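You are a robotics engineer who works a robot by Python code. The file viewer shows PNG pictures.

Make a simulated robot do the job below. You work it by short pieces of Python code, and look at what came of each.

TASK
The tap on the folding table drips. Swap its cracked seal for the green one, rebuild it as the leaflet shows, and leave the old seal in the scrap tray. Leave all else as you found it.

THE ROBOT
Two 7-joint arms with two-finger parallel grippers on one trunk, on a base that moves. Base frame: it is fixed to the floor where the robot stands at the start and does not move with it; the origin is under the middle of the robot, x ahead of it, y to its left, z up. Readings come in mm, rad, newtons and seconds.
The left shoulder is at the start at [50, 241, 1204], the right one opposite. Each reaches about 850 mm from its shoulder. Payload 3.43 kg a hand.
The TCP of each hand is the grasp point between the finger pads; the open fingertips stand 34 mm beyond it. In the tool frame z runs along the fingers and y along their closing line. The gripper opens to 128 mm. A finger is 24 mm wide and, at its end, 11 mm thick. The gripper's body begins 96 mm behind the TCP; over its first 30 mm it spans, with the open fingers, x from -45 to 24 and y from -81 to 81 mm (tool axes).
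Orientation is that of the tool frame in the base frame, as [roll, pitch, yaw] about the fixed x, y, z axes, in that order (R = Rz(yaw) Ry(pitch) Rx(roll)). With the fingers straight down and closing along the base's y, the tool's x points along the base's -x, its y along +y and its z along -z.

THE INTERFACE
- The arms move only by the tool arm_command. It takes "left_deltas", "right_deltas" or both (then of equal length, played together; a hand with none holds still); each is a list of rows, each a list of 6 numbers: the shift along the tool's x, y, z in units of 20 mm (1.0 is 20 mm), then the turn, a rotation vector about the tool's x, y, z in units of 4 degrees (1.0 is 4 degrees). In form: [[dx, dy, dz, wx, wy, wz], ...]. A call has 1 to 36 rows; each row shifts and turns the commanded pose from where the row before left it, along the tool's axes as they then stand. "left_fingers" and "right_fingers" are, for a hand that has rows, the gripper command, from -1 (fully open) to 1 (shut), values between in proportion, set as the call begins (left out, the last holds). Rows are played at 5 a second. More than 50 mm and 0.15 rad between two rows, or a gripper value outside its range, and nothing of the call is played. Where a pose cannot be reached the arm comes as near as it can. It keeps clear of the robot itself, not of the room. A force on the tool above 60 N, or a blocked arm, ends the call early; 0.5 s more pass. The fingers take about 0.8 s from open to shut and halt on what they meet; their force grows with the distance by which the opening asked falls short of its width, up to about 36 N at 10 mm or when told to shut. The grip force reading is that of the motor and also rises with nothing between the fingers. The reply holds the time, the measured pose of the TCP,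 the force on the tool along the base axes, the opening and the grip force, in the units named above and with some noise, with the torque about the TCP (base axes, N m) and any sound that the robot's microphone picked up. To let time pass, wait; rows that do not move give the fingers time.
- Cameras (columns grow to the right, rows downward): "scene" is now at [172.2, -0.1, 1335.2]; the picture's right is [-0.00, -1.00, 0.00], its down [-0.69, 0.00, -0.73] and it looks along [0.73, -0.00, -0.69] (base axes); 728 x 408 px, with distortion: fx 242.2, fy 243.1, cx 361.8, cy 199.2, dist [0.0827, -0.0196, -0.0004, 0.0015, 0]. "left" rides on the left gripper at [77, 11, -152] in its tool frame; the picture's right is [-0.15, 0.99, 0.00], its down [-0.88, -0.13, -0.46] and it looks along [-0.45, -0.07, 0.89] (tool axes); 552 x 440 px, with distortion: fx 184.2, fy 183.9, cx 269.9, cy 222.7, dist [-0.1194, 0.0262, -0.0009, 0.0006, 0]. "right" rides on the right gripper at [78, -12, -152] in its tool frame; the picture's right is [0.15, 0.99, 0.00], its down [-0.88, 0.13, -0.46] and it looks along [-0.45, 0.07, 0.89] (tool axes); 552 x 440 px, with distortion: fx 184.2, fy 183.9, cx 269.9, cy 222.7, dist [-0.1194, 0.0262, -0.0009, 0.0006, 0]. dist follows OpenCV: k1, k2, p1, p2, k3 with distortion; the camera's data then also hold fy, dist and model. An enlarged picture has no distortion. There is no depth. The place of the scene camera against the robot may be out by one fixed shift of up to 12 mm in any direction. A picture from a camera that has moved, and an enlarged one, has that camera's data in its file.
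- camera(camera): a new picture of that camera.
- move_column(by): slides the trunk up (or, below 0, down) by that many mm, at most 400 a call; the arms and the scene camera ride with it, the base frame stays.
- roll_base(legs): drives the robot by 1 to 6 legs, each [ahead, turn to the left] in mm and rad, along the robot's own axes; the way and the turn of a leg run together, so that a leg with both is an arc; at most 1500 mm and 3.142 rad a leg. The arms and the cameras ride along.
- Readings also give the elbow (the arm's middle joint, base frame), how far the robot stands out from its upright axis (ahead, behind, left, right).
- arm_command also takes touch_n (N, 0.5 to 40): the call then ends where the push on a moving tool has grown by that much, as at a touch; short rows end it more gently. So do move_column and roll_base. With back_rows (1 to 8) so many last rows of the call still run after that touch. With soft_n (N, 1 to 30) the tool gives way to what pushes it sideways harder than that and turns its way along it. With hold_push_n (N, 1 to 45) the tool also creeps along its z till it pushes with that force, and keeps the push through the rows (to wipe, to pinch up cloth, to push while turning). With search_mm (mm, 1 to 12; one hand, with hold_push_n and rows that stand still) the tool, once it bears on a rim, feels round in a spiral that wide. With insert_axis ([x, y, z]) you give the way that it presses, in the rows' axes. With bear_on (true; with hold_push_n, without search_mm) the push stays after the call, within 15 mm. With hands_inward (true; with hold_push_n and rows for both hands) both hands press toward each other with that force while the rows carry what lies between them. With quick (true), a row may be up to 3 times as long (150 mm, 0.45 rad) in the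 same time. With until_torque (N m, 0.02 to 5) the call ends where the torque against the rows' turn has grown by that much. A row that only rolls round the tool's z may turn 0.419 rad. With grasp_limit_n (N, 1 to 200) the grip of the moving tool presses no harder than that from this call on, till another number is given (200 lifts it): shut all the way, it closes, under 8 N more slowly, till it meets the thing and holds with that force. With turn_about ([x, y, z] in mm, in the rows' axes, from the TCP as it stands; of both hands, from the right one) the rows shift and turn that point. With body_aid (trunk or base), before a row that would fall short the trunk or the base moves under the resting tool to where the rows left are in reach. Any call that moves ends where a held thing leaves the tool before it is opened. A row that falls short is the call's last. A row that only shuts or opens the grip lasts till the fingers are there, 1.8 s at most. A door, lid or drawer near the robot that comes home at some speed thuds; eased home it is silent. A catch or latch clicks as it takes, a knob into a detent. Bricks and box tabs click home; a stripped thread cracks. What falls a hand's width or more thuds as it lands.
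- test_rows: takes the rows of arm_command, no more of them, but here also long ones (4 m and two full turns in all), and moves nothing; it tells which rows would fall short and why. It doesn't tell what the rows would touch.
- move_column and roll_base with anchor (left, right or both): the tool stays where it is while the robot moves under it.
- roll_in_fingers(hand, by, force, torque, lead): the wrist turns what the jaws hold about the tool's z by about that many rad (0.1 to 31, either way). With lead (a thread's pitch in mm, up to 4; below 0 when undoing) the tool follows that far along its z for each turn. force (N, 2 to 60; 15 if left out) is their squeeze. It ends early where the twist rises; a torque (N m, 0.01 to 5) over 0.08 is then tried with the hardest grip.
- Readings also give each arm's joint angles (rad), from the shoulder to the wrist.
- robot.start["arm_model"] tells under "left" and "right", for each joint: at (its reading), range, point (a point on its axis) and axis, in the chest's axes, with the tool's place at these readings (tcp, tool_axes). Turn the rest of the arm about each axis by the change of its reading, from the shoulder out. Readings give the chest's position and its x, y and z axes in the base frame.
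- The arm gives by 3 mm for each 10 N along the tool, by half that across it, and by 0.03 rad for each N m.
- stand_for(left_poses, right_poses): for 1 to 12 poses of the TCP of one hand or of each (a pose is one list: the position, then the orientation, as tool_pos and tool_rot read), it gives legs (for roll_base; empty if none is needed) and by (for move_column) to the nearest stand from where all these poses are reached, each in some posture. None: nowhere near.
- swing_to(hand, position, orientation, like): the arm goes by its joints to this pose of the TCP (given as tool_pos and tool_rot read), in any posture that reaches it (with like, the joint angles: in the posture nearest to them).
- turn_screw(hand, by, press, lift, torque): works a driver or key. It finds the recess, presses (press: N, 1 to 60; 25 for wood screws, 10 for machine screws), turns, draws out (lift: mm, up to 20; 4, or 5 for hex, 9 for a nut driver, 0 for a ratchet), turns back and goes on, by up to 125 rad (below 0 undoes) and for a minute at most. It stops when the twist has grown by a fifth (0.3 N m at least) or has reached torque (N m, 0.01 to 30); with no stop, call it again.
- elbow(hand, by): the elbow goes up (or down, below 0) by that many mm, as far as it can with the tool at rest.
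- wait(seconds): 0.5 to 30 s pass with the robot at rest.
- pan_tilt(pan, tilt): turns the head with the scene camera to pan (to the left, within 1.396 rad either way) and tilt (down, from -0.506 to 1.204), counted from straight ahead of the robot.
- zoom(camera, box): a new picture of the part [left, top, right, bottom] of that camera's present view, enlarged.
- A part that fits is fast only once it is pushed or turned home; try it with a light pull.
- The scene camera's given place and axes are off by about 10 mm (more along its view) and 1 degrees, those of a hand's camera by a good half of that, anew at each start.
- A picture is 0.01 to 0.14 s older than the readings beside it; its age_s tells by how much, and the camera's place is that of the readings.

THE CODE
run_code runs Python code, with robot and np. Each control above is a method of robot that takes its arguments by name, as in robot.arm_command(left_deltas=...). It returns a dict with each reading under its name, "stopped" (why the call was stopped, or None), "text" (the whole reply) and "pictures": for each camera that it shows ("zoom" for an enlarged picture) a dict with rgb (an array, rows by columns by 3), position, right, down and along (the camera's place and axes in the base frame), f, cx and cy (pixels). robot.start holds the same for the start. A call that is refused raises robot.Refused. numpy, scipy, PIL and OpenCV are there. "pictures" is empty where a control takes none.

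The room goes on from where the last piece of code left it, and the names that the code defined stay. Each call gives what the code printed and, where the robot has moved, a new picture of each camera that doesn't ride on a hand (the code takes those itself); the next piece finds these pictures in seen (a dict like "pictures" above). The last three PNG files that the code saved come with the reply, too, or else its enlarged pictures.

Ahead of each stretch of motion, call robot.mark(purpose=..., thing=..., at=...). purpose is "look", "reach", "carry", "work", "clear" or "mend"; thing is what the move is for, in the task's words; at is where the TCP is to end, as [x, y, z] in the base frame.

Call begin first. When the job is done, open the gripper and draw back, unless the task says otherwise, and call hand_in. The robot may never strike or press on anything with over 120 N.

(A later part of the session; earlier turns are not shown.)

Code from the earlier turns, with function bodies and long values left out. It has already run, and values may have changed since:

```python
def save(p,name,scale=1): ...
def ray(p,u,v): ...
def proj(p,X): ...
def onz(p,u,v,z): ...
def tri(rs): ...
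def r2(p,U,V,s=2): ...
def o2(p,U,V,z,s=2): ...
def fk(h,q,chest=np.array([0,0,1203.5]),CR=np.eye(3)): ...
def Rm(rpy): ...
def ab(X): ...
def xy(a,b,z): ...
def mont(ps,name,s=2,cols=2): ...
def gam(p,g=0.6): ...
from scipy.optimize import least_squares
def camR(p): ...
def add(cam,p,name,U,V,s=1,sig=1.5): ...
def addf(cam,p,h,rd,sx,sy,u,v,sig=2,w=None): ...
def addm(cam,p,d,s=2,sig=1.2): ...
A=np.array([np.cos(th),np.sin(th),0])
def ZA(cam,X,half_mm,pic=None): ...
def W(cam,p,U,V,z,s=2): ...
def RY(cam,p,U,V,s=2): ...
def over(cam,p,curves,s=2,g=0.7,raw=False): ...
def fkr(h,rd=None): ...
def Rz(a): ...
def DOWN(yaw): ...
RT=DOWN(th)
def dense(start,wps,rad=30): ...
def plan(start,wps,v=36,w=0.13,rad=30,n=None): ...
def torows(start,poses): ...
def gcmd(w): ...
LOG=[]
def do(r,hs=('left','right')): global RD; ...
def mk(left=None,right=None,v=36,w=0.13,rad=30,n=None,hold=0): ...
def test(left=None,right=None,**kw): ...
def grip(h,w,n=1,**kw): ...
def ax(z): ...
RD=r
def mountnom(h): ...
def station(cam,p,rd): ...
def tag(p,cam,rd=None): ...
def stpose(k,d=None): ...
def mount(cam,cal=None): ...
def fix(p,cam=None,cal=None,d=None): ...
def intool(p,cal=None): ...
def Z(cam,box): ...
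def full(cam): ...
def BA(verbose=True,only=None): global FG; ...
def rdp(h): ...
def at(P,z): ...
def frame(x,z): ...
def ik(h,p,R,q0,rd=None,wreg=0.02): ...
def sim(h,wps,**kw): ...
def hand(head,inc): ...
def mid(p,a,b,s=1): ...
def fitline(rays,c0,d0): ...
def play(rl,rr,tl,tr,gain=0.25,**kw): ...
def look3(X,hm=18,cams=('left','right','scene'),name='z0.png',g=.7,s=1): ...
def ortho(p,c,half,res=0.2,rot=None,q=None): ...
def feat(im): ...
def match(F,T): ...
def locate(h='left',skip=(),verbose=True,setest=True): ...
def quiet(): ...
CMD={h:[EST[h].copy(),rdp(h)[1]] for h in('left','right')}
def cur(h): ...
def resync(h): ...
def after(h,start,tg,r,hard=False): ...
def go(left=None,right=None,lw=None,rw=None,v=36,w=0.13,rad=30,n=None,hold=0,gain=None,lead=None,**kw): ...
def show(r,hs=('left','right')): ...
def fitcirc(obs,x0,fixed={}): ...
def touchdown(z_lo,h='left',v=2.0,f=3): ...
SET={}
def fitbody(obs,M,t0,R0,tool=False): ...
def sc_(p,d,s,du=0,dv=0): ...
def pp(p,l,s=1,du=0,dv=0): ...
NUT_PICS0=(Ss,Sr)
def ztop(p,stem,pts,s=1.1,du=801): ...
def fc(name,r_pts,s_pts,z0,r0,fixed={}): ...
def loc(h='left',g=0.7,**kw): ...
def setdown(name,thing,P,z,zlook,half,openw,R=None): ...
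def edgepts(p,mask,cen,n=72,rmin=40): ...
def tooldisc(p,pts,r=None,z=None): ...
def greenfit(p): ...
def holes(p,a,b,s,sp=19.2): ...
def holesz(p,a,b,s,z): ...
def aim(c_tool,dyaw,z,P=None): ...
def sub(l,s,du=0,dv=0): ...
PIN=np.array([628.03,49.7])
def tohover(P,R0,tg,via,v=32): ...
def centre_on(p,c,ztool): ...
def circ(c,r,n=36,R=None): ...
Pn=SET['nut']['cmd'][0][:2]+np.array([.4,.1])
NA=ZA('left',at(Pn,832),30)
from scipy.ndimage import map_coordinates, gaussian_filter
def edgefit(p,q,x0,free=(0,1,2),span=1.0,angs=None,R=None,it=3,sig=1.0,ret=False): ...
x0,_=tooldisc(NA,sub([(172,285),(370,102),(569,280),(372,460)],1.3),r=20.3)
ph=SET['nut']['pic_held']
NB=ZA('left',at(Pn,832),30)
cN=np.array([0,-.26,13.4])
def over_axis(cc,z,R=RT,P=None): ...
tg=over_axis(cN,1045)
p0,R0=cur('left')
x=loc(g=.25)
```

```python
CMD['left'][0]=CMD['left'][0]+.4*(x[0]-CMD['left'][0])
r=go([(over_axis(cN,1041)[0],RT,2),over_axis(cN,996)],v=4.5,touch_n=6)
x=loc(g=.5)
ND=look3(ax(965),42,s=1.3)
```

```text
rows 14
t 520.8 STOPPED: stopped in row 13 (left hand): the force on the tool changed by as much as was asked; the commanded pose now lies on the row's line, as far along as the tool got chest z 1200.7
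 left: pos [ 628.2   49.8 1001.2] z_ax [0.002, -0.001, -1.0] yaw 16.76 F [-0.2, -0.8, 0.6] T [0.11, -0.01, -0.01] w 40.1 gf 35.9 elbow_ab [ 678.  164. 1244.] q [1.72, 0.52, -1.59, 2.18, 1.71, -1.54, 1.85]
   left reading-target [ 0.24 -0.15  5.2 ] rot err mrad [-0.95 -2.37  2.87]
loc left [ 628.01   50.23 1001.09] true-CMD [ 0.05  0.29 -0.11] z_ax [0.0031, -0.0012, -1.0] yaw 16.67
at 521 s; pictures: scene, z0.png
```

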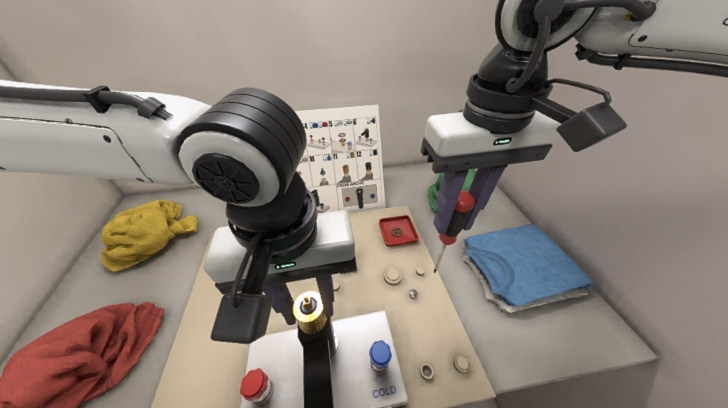

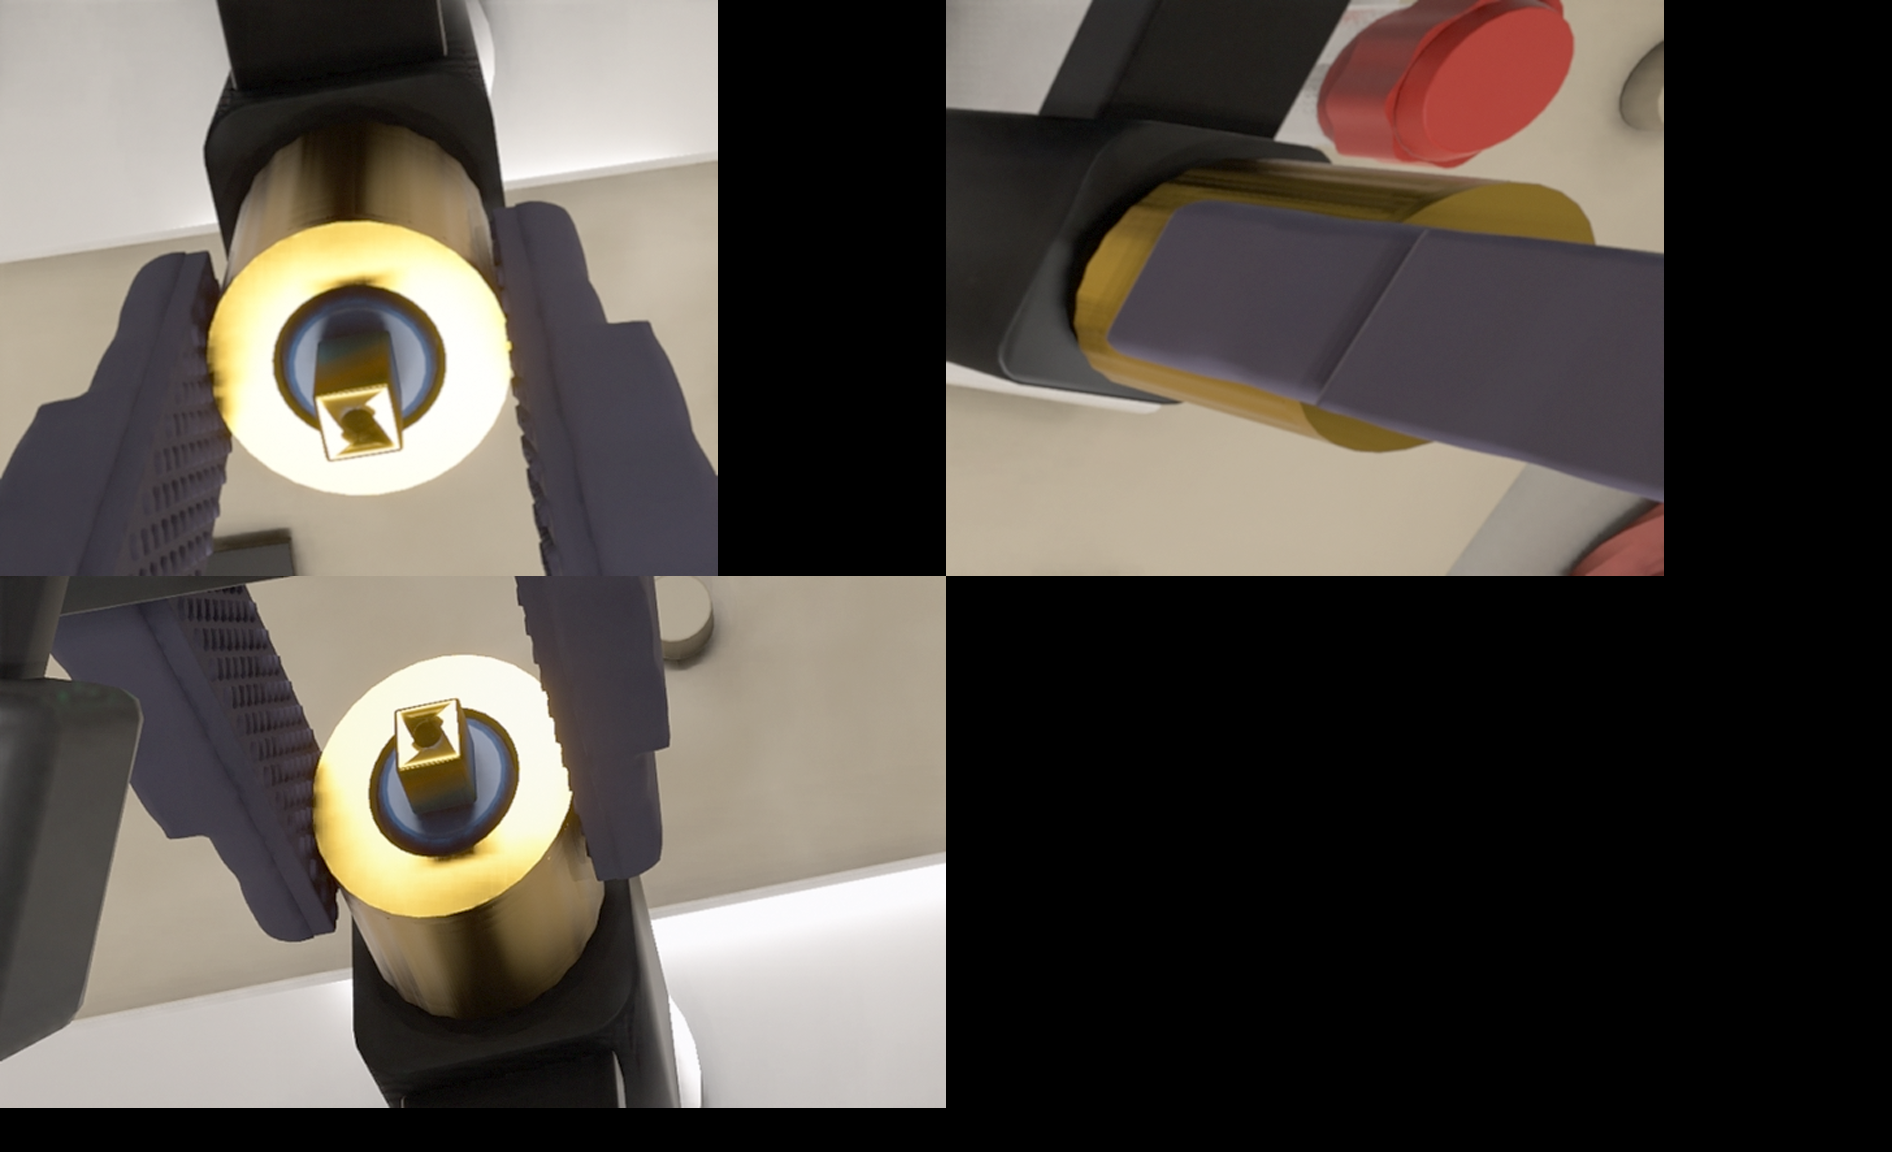

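```python
for i,r in enumerate(LOG):
    t=r['text']
    if 'roll' in t.lower() or 'screw' in t.lower() or 'sound' in t.lower() or 'heard' in t.lower():
        ls=t.split('\n'); ex=[l for l in ls if not any(l.startswith(k) for k in ('left_','right_','trunk','robot x','stands','chest','head'))]
        print(i,r['left_tool_pos'],r['left_tool_rot'],r['left_gripper_width'],r['left_ft_torque'],' | '.join(ex))
rows=[[0,0,0,0,0,4.5]]*15
print(robot.test_rows(left_deltas=rows)['text'][:800])
```

```text
3 [714.4, 299.4, 828.5] [3.141, 0.0, 3.141] 26.5 [-0.01, -0.03, 0.02] clock: 13.6 | right joints allow a turn about the tool's z of: [5.236, -1.396] | heard: pop
18 [627.0, 49.4, 1054.2] [-3.135, 0.007, -2.807] 14.9 [0.0, 0.01, -0.02] clock: 156.2 | fingers rolled: -12.601 | strokes: 5
20 [627.3, 49.5, 1057.7] [3.141, 0.005, -2.11] 8.0 [-0.03, 0.01, -0.01] clock: 172.9 | fingers rolled: -3.84 | strokes: 2 | stopped: it has come off its thread and is still held
35 [626.8, 49.6, 1016.2] [3.141, 0.0, -2.85] 46.9 [0.01, 0.02, 0.03] clock: 203.3 | left joints allow a turn about the tool's z of: [4.887, -1.222] | heard: pop
42 [628.2, 50.0, 995.3] [-3.139, -0.001, 2.134] 61.4 [0.02, 0.01, -0.01] clock: 247.9 | fingers rolled: -4.992 | strokes: 3
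43 [627.7, 48.7, 998.7] [-3.136, 0.001, -2.062] 61.4 [0.02, -0.04, -0.03] clock: 313.9 | fingers rolled: -14.661 | strokes: 6
44 [627.1, 49.3, 1001.3] [3.137, 0.013, 2.293] 62.2 [-0.01, 0.01, 0.02] clock: 394.0 | fingers rolled: -10.647 | strokes: 8
every row is in reach
at 521 s; pictures: scene
```

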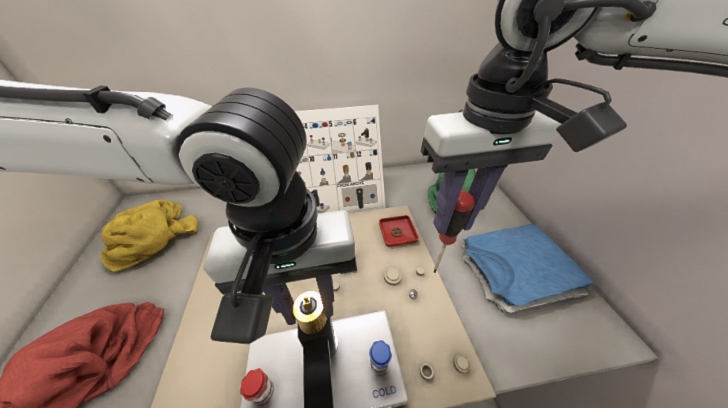

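```python
def rollrows(th_,mx=.38):
    n=int(np.ceil(abs(th_)/mx+1.0)); w=np.ones(n); 
    if n>=4: w[0]=w[-1]=.5
    w=w/w.sum()*th_; assert np.abs(w).max()<.415
    return [[0,0,0,0,0,float(np.degrees(a)/4)] for a in w]
def yawof(h='left'):
    R=rdp(h)[1]; return np.arctan2(-R[1,0],-R[0,0])
NROLL=0; NTOT=0
robot.mark(purpose="work",thing="brass nut",at=[628,49.8,995.4])
q0=RD['left_joint angles'][6] if 'left_joint angles' in RD else None
print([k for k in RD if 'joint' in k],q0)
r=do(robot.arm_command(left_deltas=rollrows(3.5,.3),left_fingers=1,hold_push_n=6,until_torque=.5),['left'])
print(r['text'].split('\n')[-3:])
NE=look3(ax(975),32,s=1.3)
```

```text
['left_joint angles', 'right_joint angles', "left joints allow a turn about the tool's z of"] 1.85
t 523.9  chest z 1200.1
 left: pos [ 628.3   49.1 1001.2] z_ax [-0.005, -0.0, -1.0] yaw 176.10 F [-4.1, 0.0, 4.6] T [-0.01, 0.25, 0.02] w 40.1 gf 36.0 elbow_ab [ 683.  161. 1200.] q [1.56, 0.51, -1.43, 2.18, 1.64, -1.69, -1.64]
['chest position: [318.3, -59.0, 1200.1]', 'chest axes: [[0.9946, 0.1039, 0.0007], [-0.1039, 0.9946, 0.0], [-0.0007, -0.0001, 1.0]]', 'head pan, tilt: [-0.002, 0.757]']
at 524 s; pictures: scene, z0.png
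```

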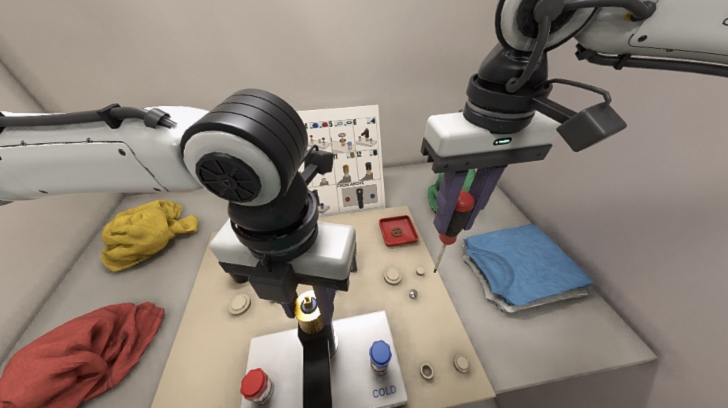

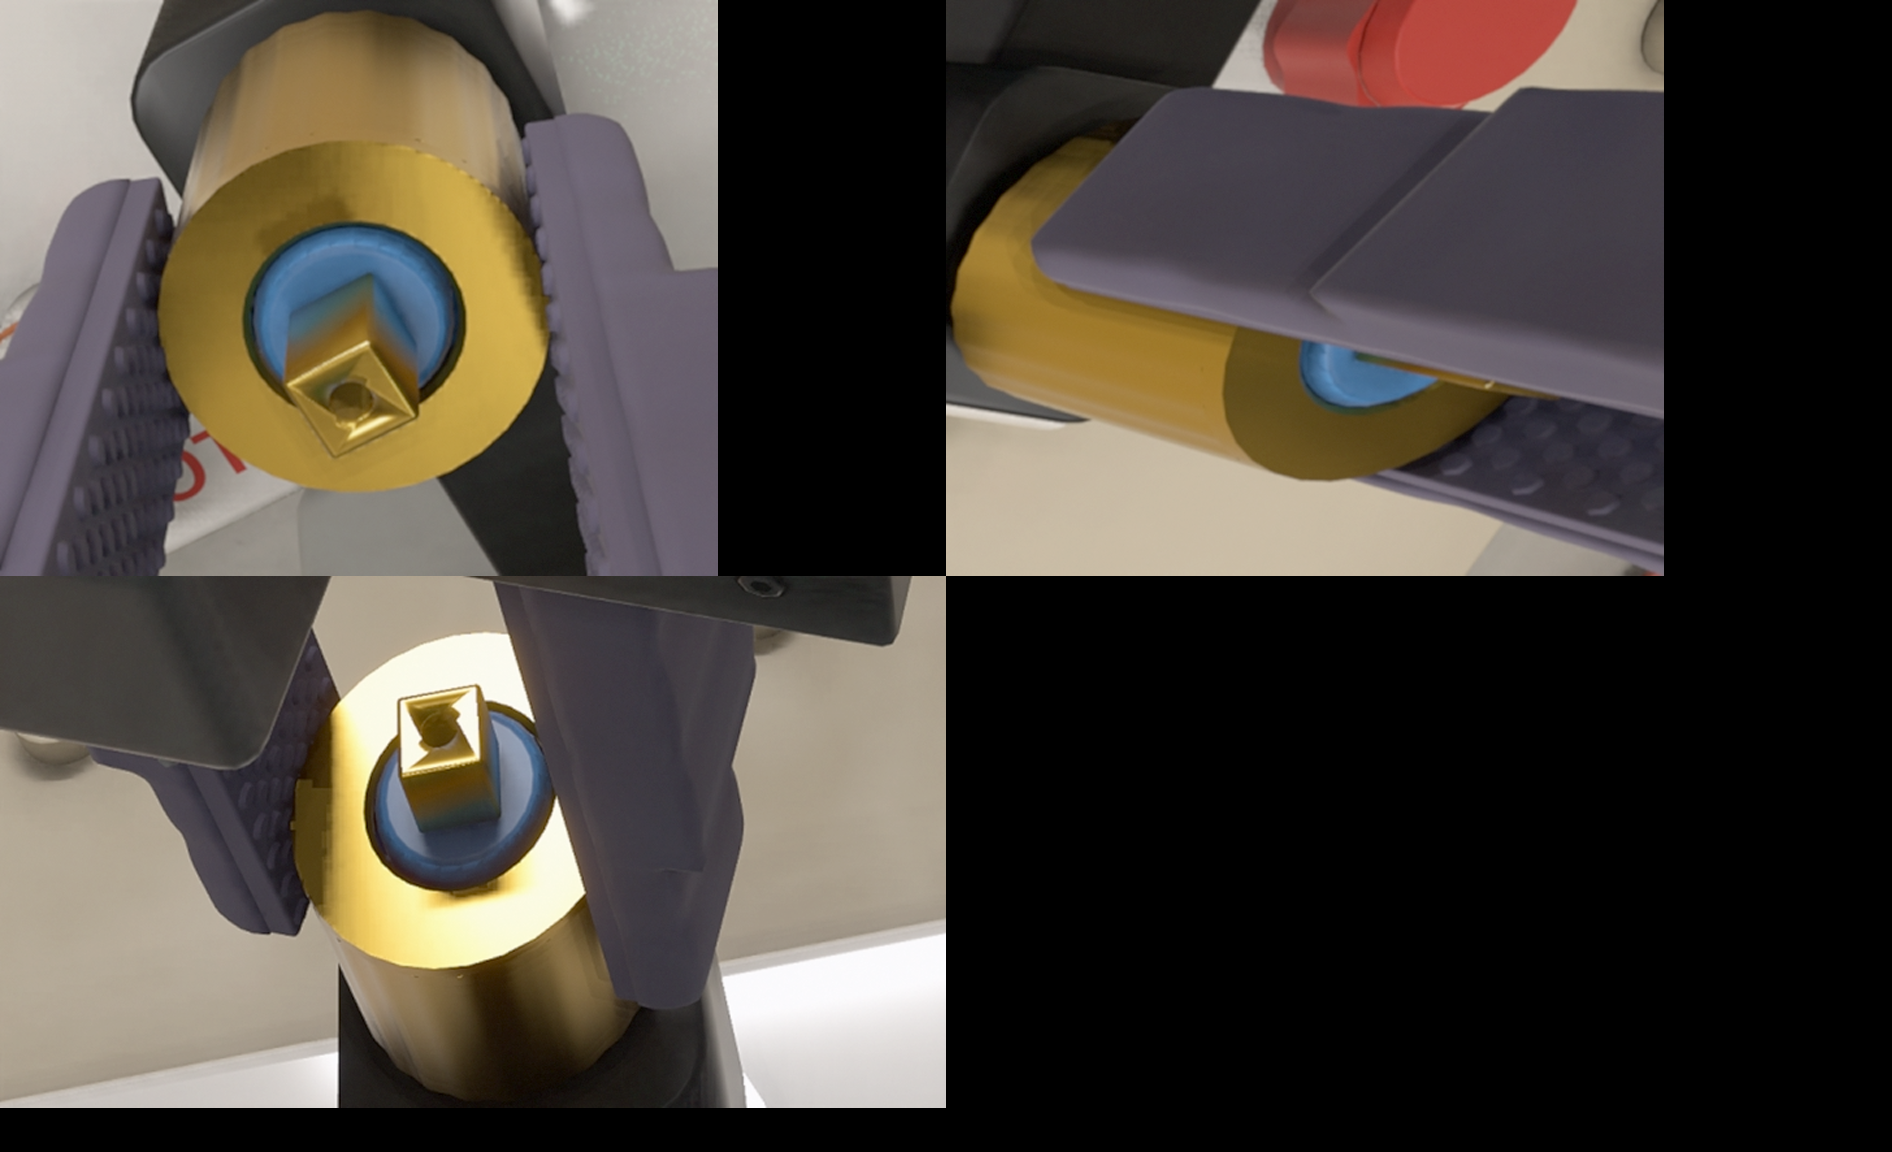

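```python
def nut_depth(p,uv_stem,s=1.3,z0=13.5):
    q=intool(p); c_,e=edgefit(p,q,[0,0,z0,20.58],free=(0,1,2),span=1.5)
    o,d=ray(q,*sub([uv_stem],s)[0]); X=o+d*(c_[0]-o[0])/d[0]
    return c_,e,X.round(2),round(c_[2]-X[2],2)
print(nut_depth(ND[0],(359,424))); print(nut_depth(NE[0],(351,401)))
print(RD["left joints allow a turn about the tool's z of"])
print(robot.test_rows(left_deltas=rollrows(-4.6))['text'])
quiet()
```

```text
(array([ 0.39, -0.19, 12.57, 20.58]), 0.044, array([ 0.39,  0.04, -4.38]), np.float64(16.95))
(array([ 0.26, -0.13, 12.76, 20.58]), 0.061, array([ 0.26, -0.22, -4.1 ]), np.float64(16.86))
[1.222, -4.712]
every row is in reach
at 524 s; pictures: scene, q.png
```

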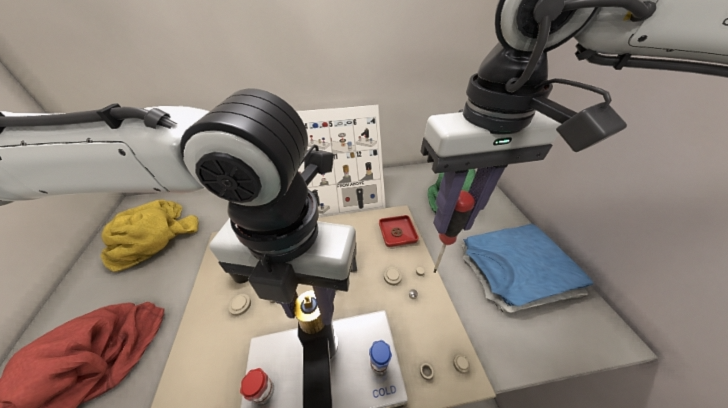

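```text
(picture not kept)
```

```python
def nutback(a):
    return do(robot.arm_command(left_deltas=[[0.]*6]+rollrows(-a),left_fingers=gcmd(51)),['left'])
def nutturn(a,mx=.33,tq=.5,push=5):
    r=do(robot.arm_command(left_deltas=[[0.]*6]+rollrows(a,mx),left_fingers=1,hold_push_n=push,until_torque=tq),['left'])
    ex=[l for l in r['text'].split('\n') if 'heard' in l]; print(ex); return r
nutback(4.55); print(RD["left joints allow a turn about the tool's z of"])
NF0=ZA('left',ax(985),32)
r=nutturn(4.55)
NF=look3(ax(975),32,s=1.3)
mont([gam(NF[0],.7),gam(NF[1],.7),gam(NF[2],.7),gam(NF0,.7)],'z0.png',1.3)
```

```text
t 527.8  chest z 1201.7
 left: pos [629.2  49.9 999.9] z_ax [0.004, -0.001, -1.0] yaw 76.98 F [0.2, -0.6, 0.5] T [0.0, -0.01, 0.0] w 51.0 gf 0.1 elbow_ab [ 682.  163. 1230.] q [1.67, 0.52, -1.55, 2.18, 1.68, -1.58, 2.91]
[5.76, -0.175]
t 532.2  chest z 1200.7
 left: pos [627.9  50.7 997.5] z_ax [-0.005, -0.001, -1.0] yaw 176.16 F [-4.1, -0.7, 5.8] T [0.2, 0.11, 0.05] w 40.3 gf 36.1 elbow_ab [ 684.  160. 1189.] q [1.51, 0.5, -1.4, 2.18, 1.62, -1.72, -1.64]
[]
at 532 s; pictures: scene, z0.png
```

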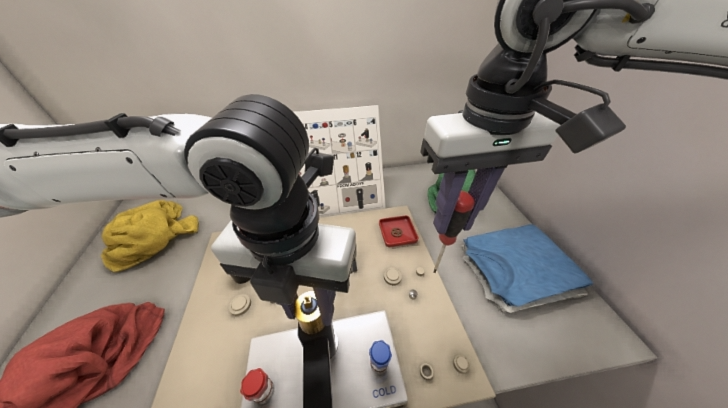

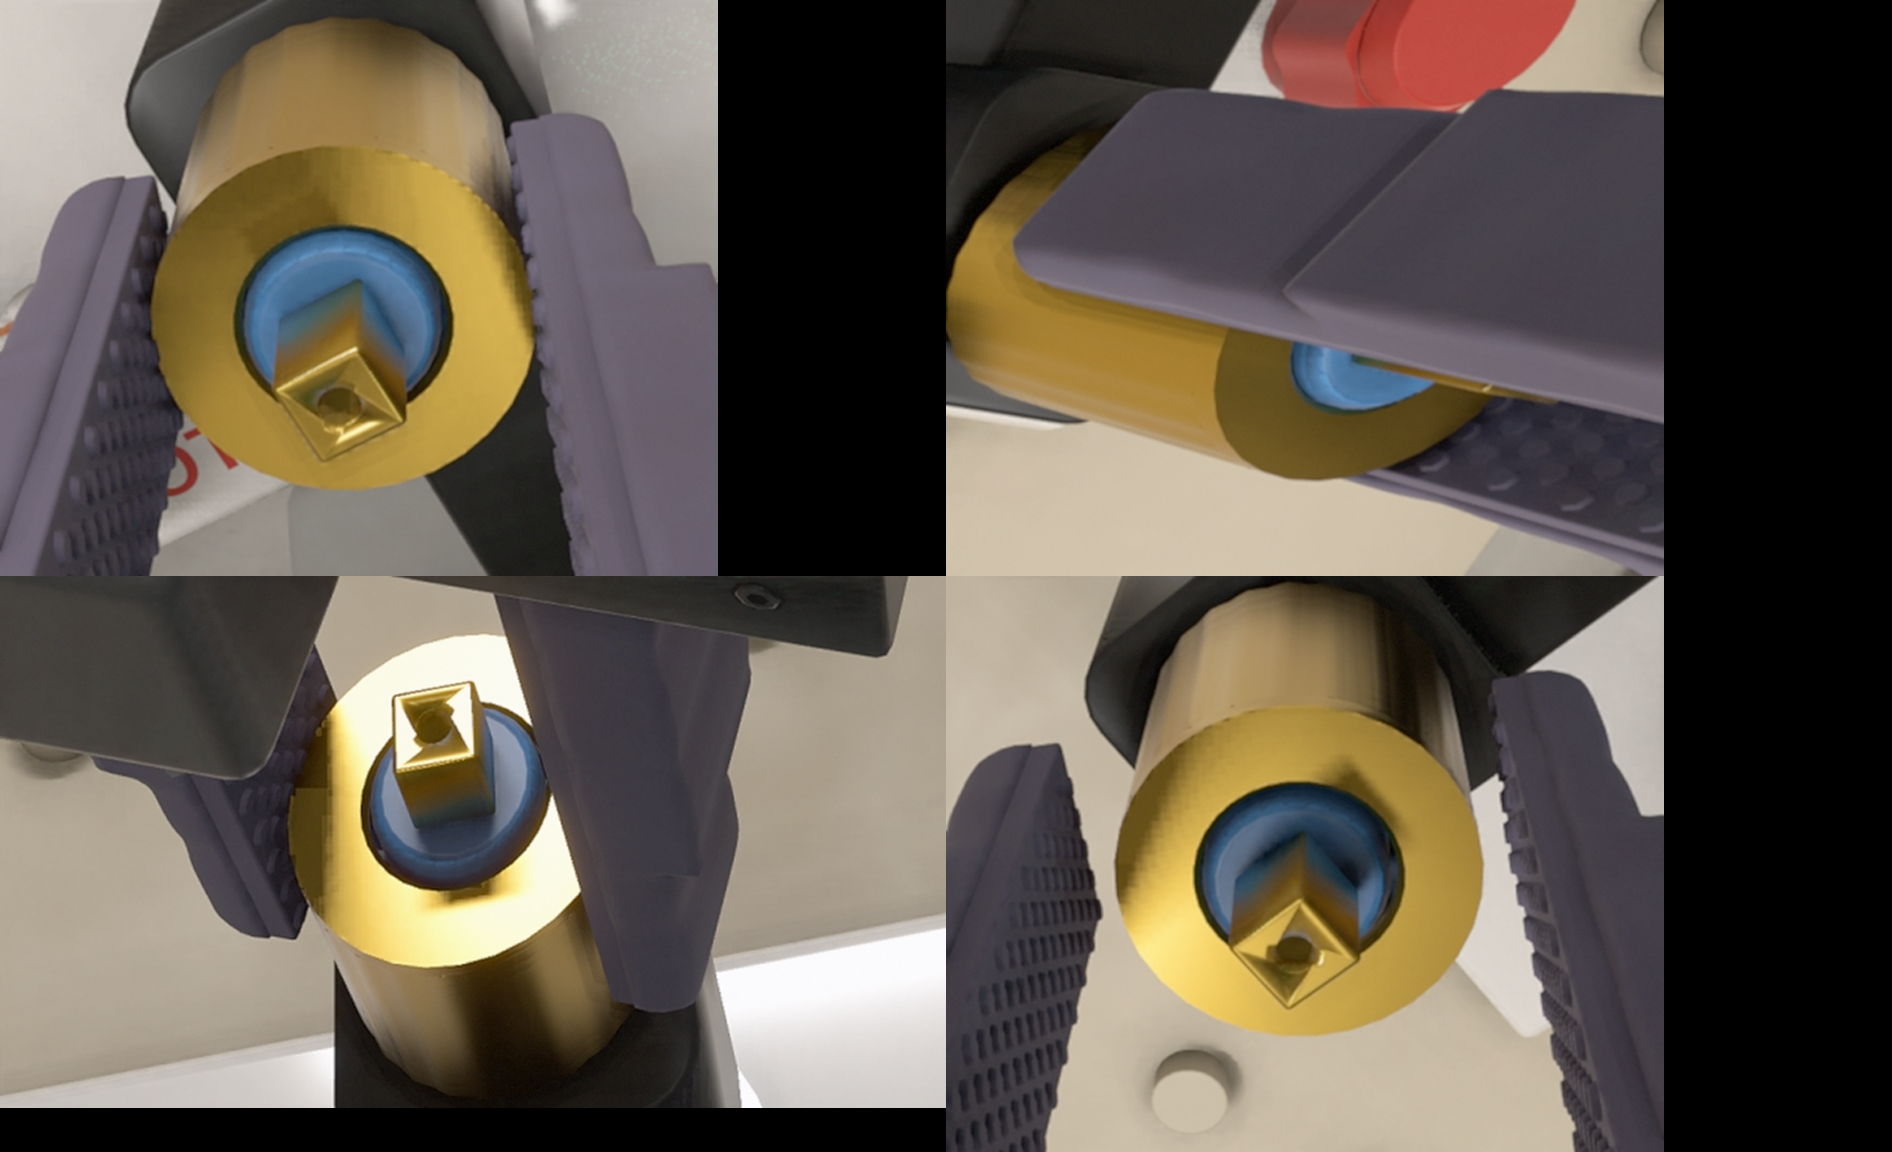

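```python
def nutturn(a,mx=.33,tq=.5):
    r=do(robot.arm_command(left_deltas=[[0.]*6]+rollrows(a,mx),left_fingers=1,until_torque=tq),['left'])
    ex=[l for l in r['text'].split('\n') if 'heard' in l]; print(ex); return r
for k in range(3):
    nutback(4.55); r=nutturn(4.55,.33 if k<2 else .26,.45)
    if r['stopped']: break
NG=look3(ax(975),32,s=1.3)
```

```text
t 536.5  chest z 1202.0
 left: pos [628.8  50.3 994.4] z_ax [0.002, 0.001, -1.0] yaw 76.87 F [0.0, -0.4, 0.2] T [0.01, 0.02, -0.03] w 51.0 gf 0.1 elbow_ab [ 684.  161. 1204.] q [1.57, 0.51, -1.46, 2.18, 1.63, -1.66, 2.91]
t 540.5  chest z 1200.9
 left: pos [627.3  50.2 996. ] z_ax [-0.004, -0.0, -1.0] yaw 176.05 F [-2.1, -1.2, 0.5] T [0.0, 0.08, 0.06] w 39.9 gf 35.9 elbow_ab [ 682.  155. 1185.] q [1.49, 0.5, -1.39, 2.18, 1.6, -1.73, -1.64]
[]
t 543.9  chest z 1198.5
 left: pos [629.1  49.6 994.8] z_ax [0.003, -0.003, -1.0] yaw 76.58 F [-0.8, -0.2, 0.2] T [-0.01, 0.01, 0.0] w 50.9 gf 0.1 elbow_ab [ 684.  162. 1201.] q [1.57, 0.51, -1.45, 2.18, 1.64, -1.67, 2.91]
t 548.0  chest z 1207.9
 left: pos [628.   51.  994.4] z_ax [-0.002, -0.001, -1.0] yaw 175.53 F [-2.2, -0.4, 0.4] T [0.1, 0.12, 0.02] w 40.6 gf 35.7 elbow_ab [ 684.  161. 1183.] q [1.48, 0.5, -1.4, 2.18, 1.58, -1.72, -1.65]
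[]
t 551.6  chest z 1213.3
 left: pos [628.4  48.7 994.6] z_ax [0.001, 0.002, -1.0] yaw 76.75 F [-0.4, 0.3, 0.1] T [-0.02, -0.01, 0.0] w 51.4 gf 0.1 elbow_ab [ 682.  155. 1189.] q [1.47, 0.5, -1.41, 2.18, 1.57, -1.71, 2.91]
t 556.5  chest z 1214.0
 left: pos [628.4  49.1 994.7] z_ax [-0.003, 0.002, -1.0] yaw 175.53 F [-3.8, -0.4, 0.0] T [-0.02, 0.02, 0.04] w 39.9 gf 35.9 elbow_ab [ 682.  155. 1188.] q [1.46, 0.5, -1.4, 2.18, 1.56, -1.72, -1.65]
[]
at 556 s; pictures: scene, z0.png
```

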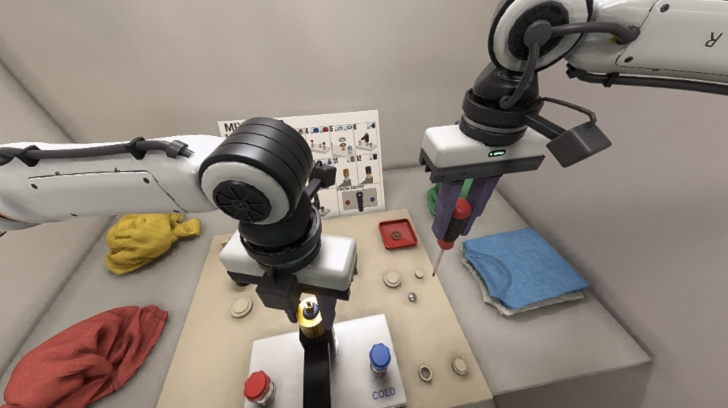

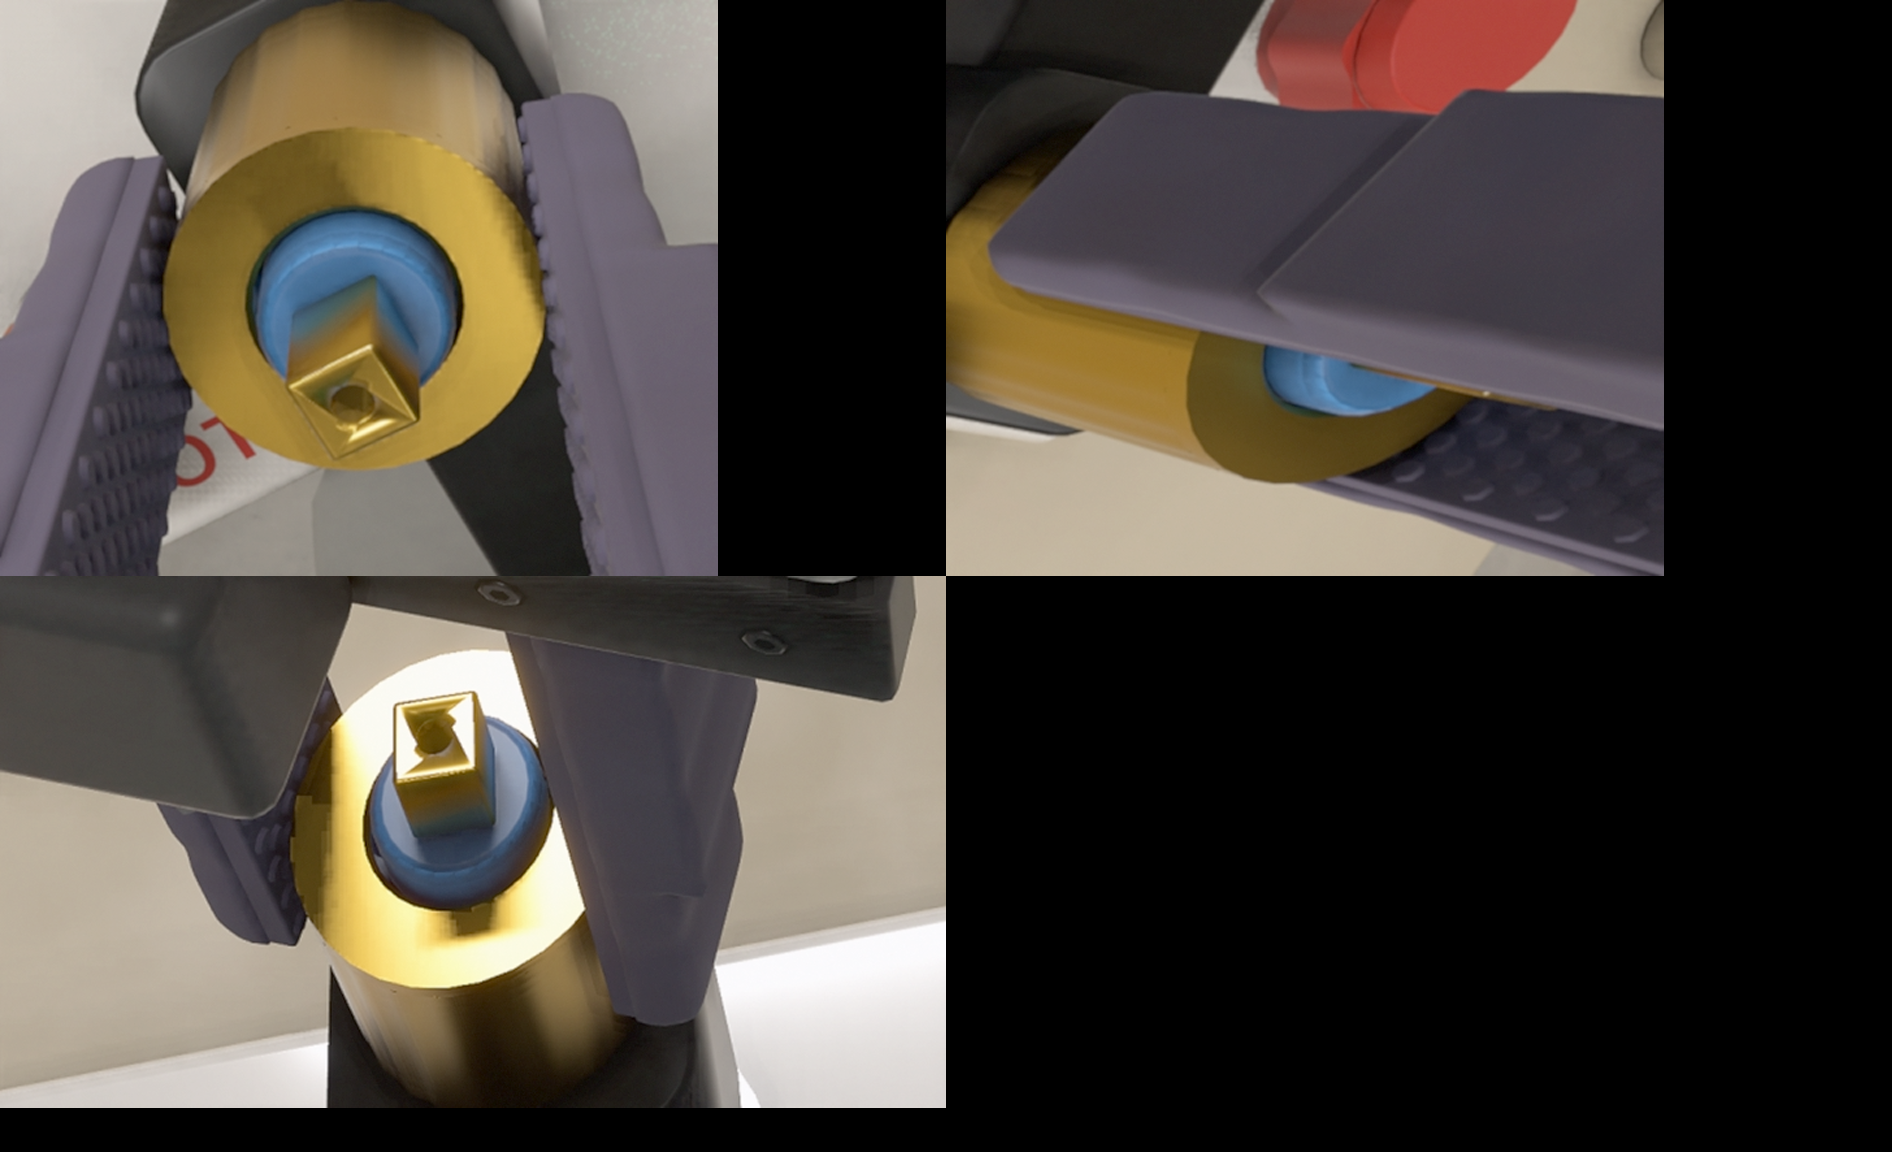

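```python
print(nut_depth(NG[0],(351,402),z0=12))
nutback(4.55); r=nutturn(4.55,.17,.6)
print(r['left_ft_torque'])
NH=look3(ax(975),32,s=1.3)
```

```text
(array([-0.44, -0.22, 12.32, 20.58]), 0.059, array([-0.44, -0.27, -8.55]), np.float64(20.87))
t 560.2  chest z 1209.8
 left: pos [629.9  50.8 995.5] z_ax [-0.001, -0.002, -1.0] yaw 76.58 F [-0.3, -0.6, 0.3] T [-0.01, -0.02, -0.02] w 51.4 gf 0.0 elbow_ab [ 682.  162. 1186.] q [1.48, 0.51, -1.4, 2.18, 1.58, -1.72, 2.9]
t 567.1 STOPPED: stopped in row 27 (left hand): the torque grew by the amount asked; the commanded pose is now the measured one chest z 1210.2
 left: pos [630.3  51.  995.2] z_ax [-0.001, 0.001, -1.0] yaw -148.83 F [-0.4, 0.3, -0.1] T [0.09, 0.0, -0.08] w 40.3 gf 36.1 elbow_ab [ 680.  157. 1190.] q [1.48, 0.5, -1.4, 2.18, 1.57, -1.72, -1.03]
[]
[0.09, 0.0, -0.08]
at 567 s; pictures: scene, z0.png
```

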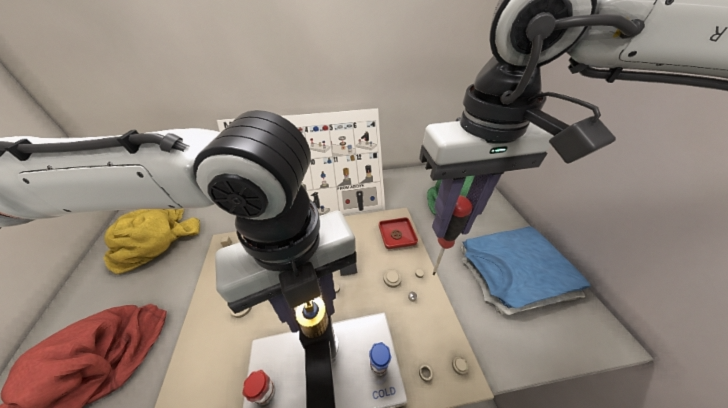

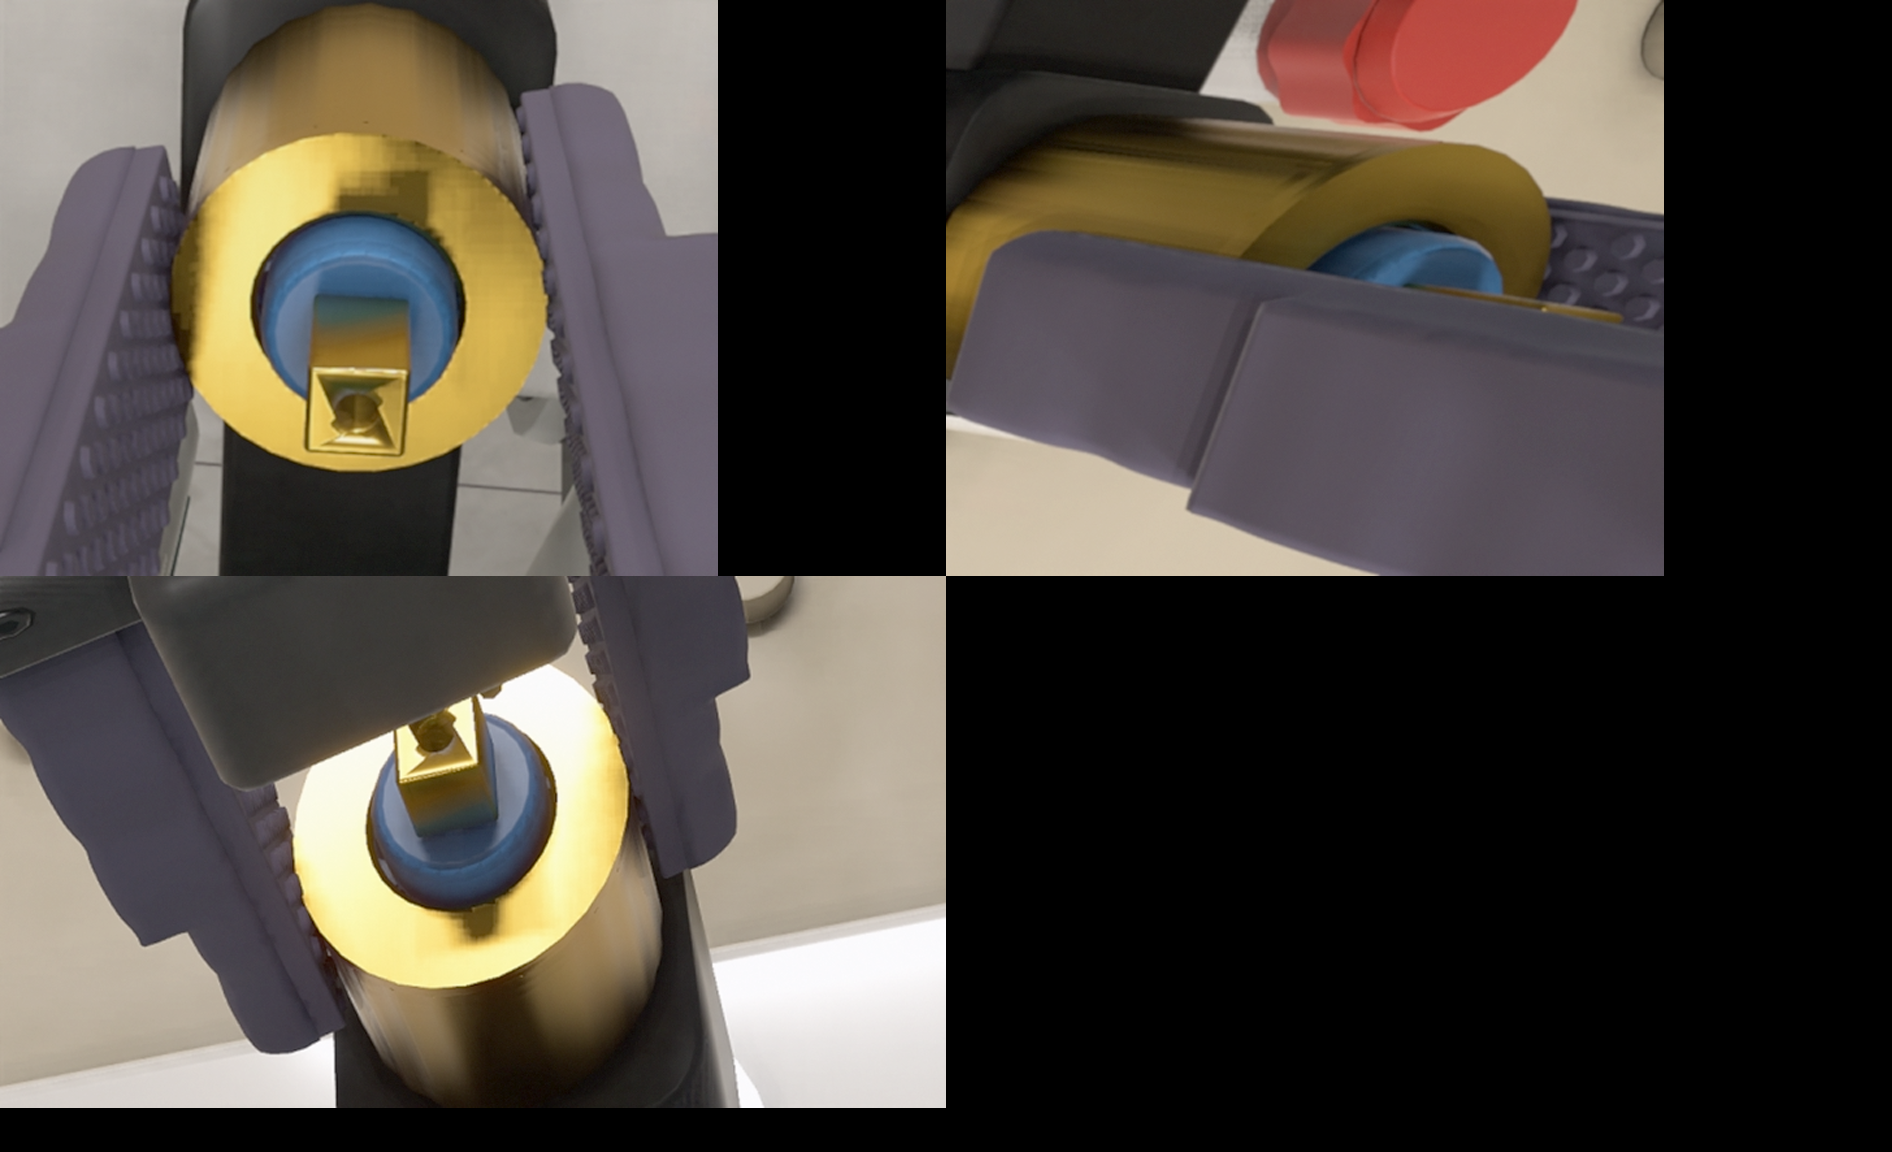

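```python
resync('left'); p0,R0=cur('left'); print(p0,np.degrees(yawof()))
CMD['left'][0][:2]=.5*(p0[:2]+np.array([629.2,50.3]))
Ps=SET['sleeve']['cmd'][0][:2]; RS=SET['sleeve']['cmd'][1]
def YW(d): return DOWN(np.radians(d))
wps=[(at(p0,1056),YW(-125),20),(at(.45*p0[:2]+.55*Ps,1050),YW(-55),50),(at(Ps,925),YW(8),30),(at(Ps,849.8),RS)]
print(test(wps,None))
robot.mark(purpose="reach",thing="black sleeve",at=at(Ps,849.8).tolist())
r=go(wps,lw=62,lead={'left':1},v=30,w=.14)
SA=ZA('left',at(Ps,835),32); SS=look3(ax(975),36,cams=('right','scene'))
mont([gam(SA,.5),gam(SS[0],.7),gam(SS[1],.7),gam(NUT_PICS0[0],.7),gam(NUT_PICS0[1],.7),gam(SET['sleeve']['pic_held'],.5)],'z0.png',1.2)
```

```text
[630.3  51.  995.2] -148.8310959448832
every row is in reach
None
rows 26
t 573.2  chest z 1209.8
 left: pos [762.8 273.9 847.8] z_ax [0.002, -0.002, -1.0] yaw 16.65 F [0.1, -0.3, -0.2] T [-0.02, -0.01, -0.01] w 62.2 gf 0.1 elbow_ab [ 621.  273. 1150.] q [1.27, 0.9, -1.55, 1.64, 1.37, -1.37, 0.94]
   left reading-target [-0.89 -0.87 -2.  ] rot err mrad [-1.84 -2.06  0.74]
at 573 s; pictures: scene, z0.png
```

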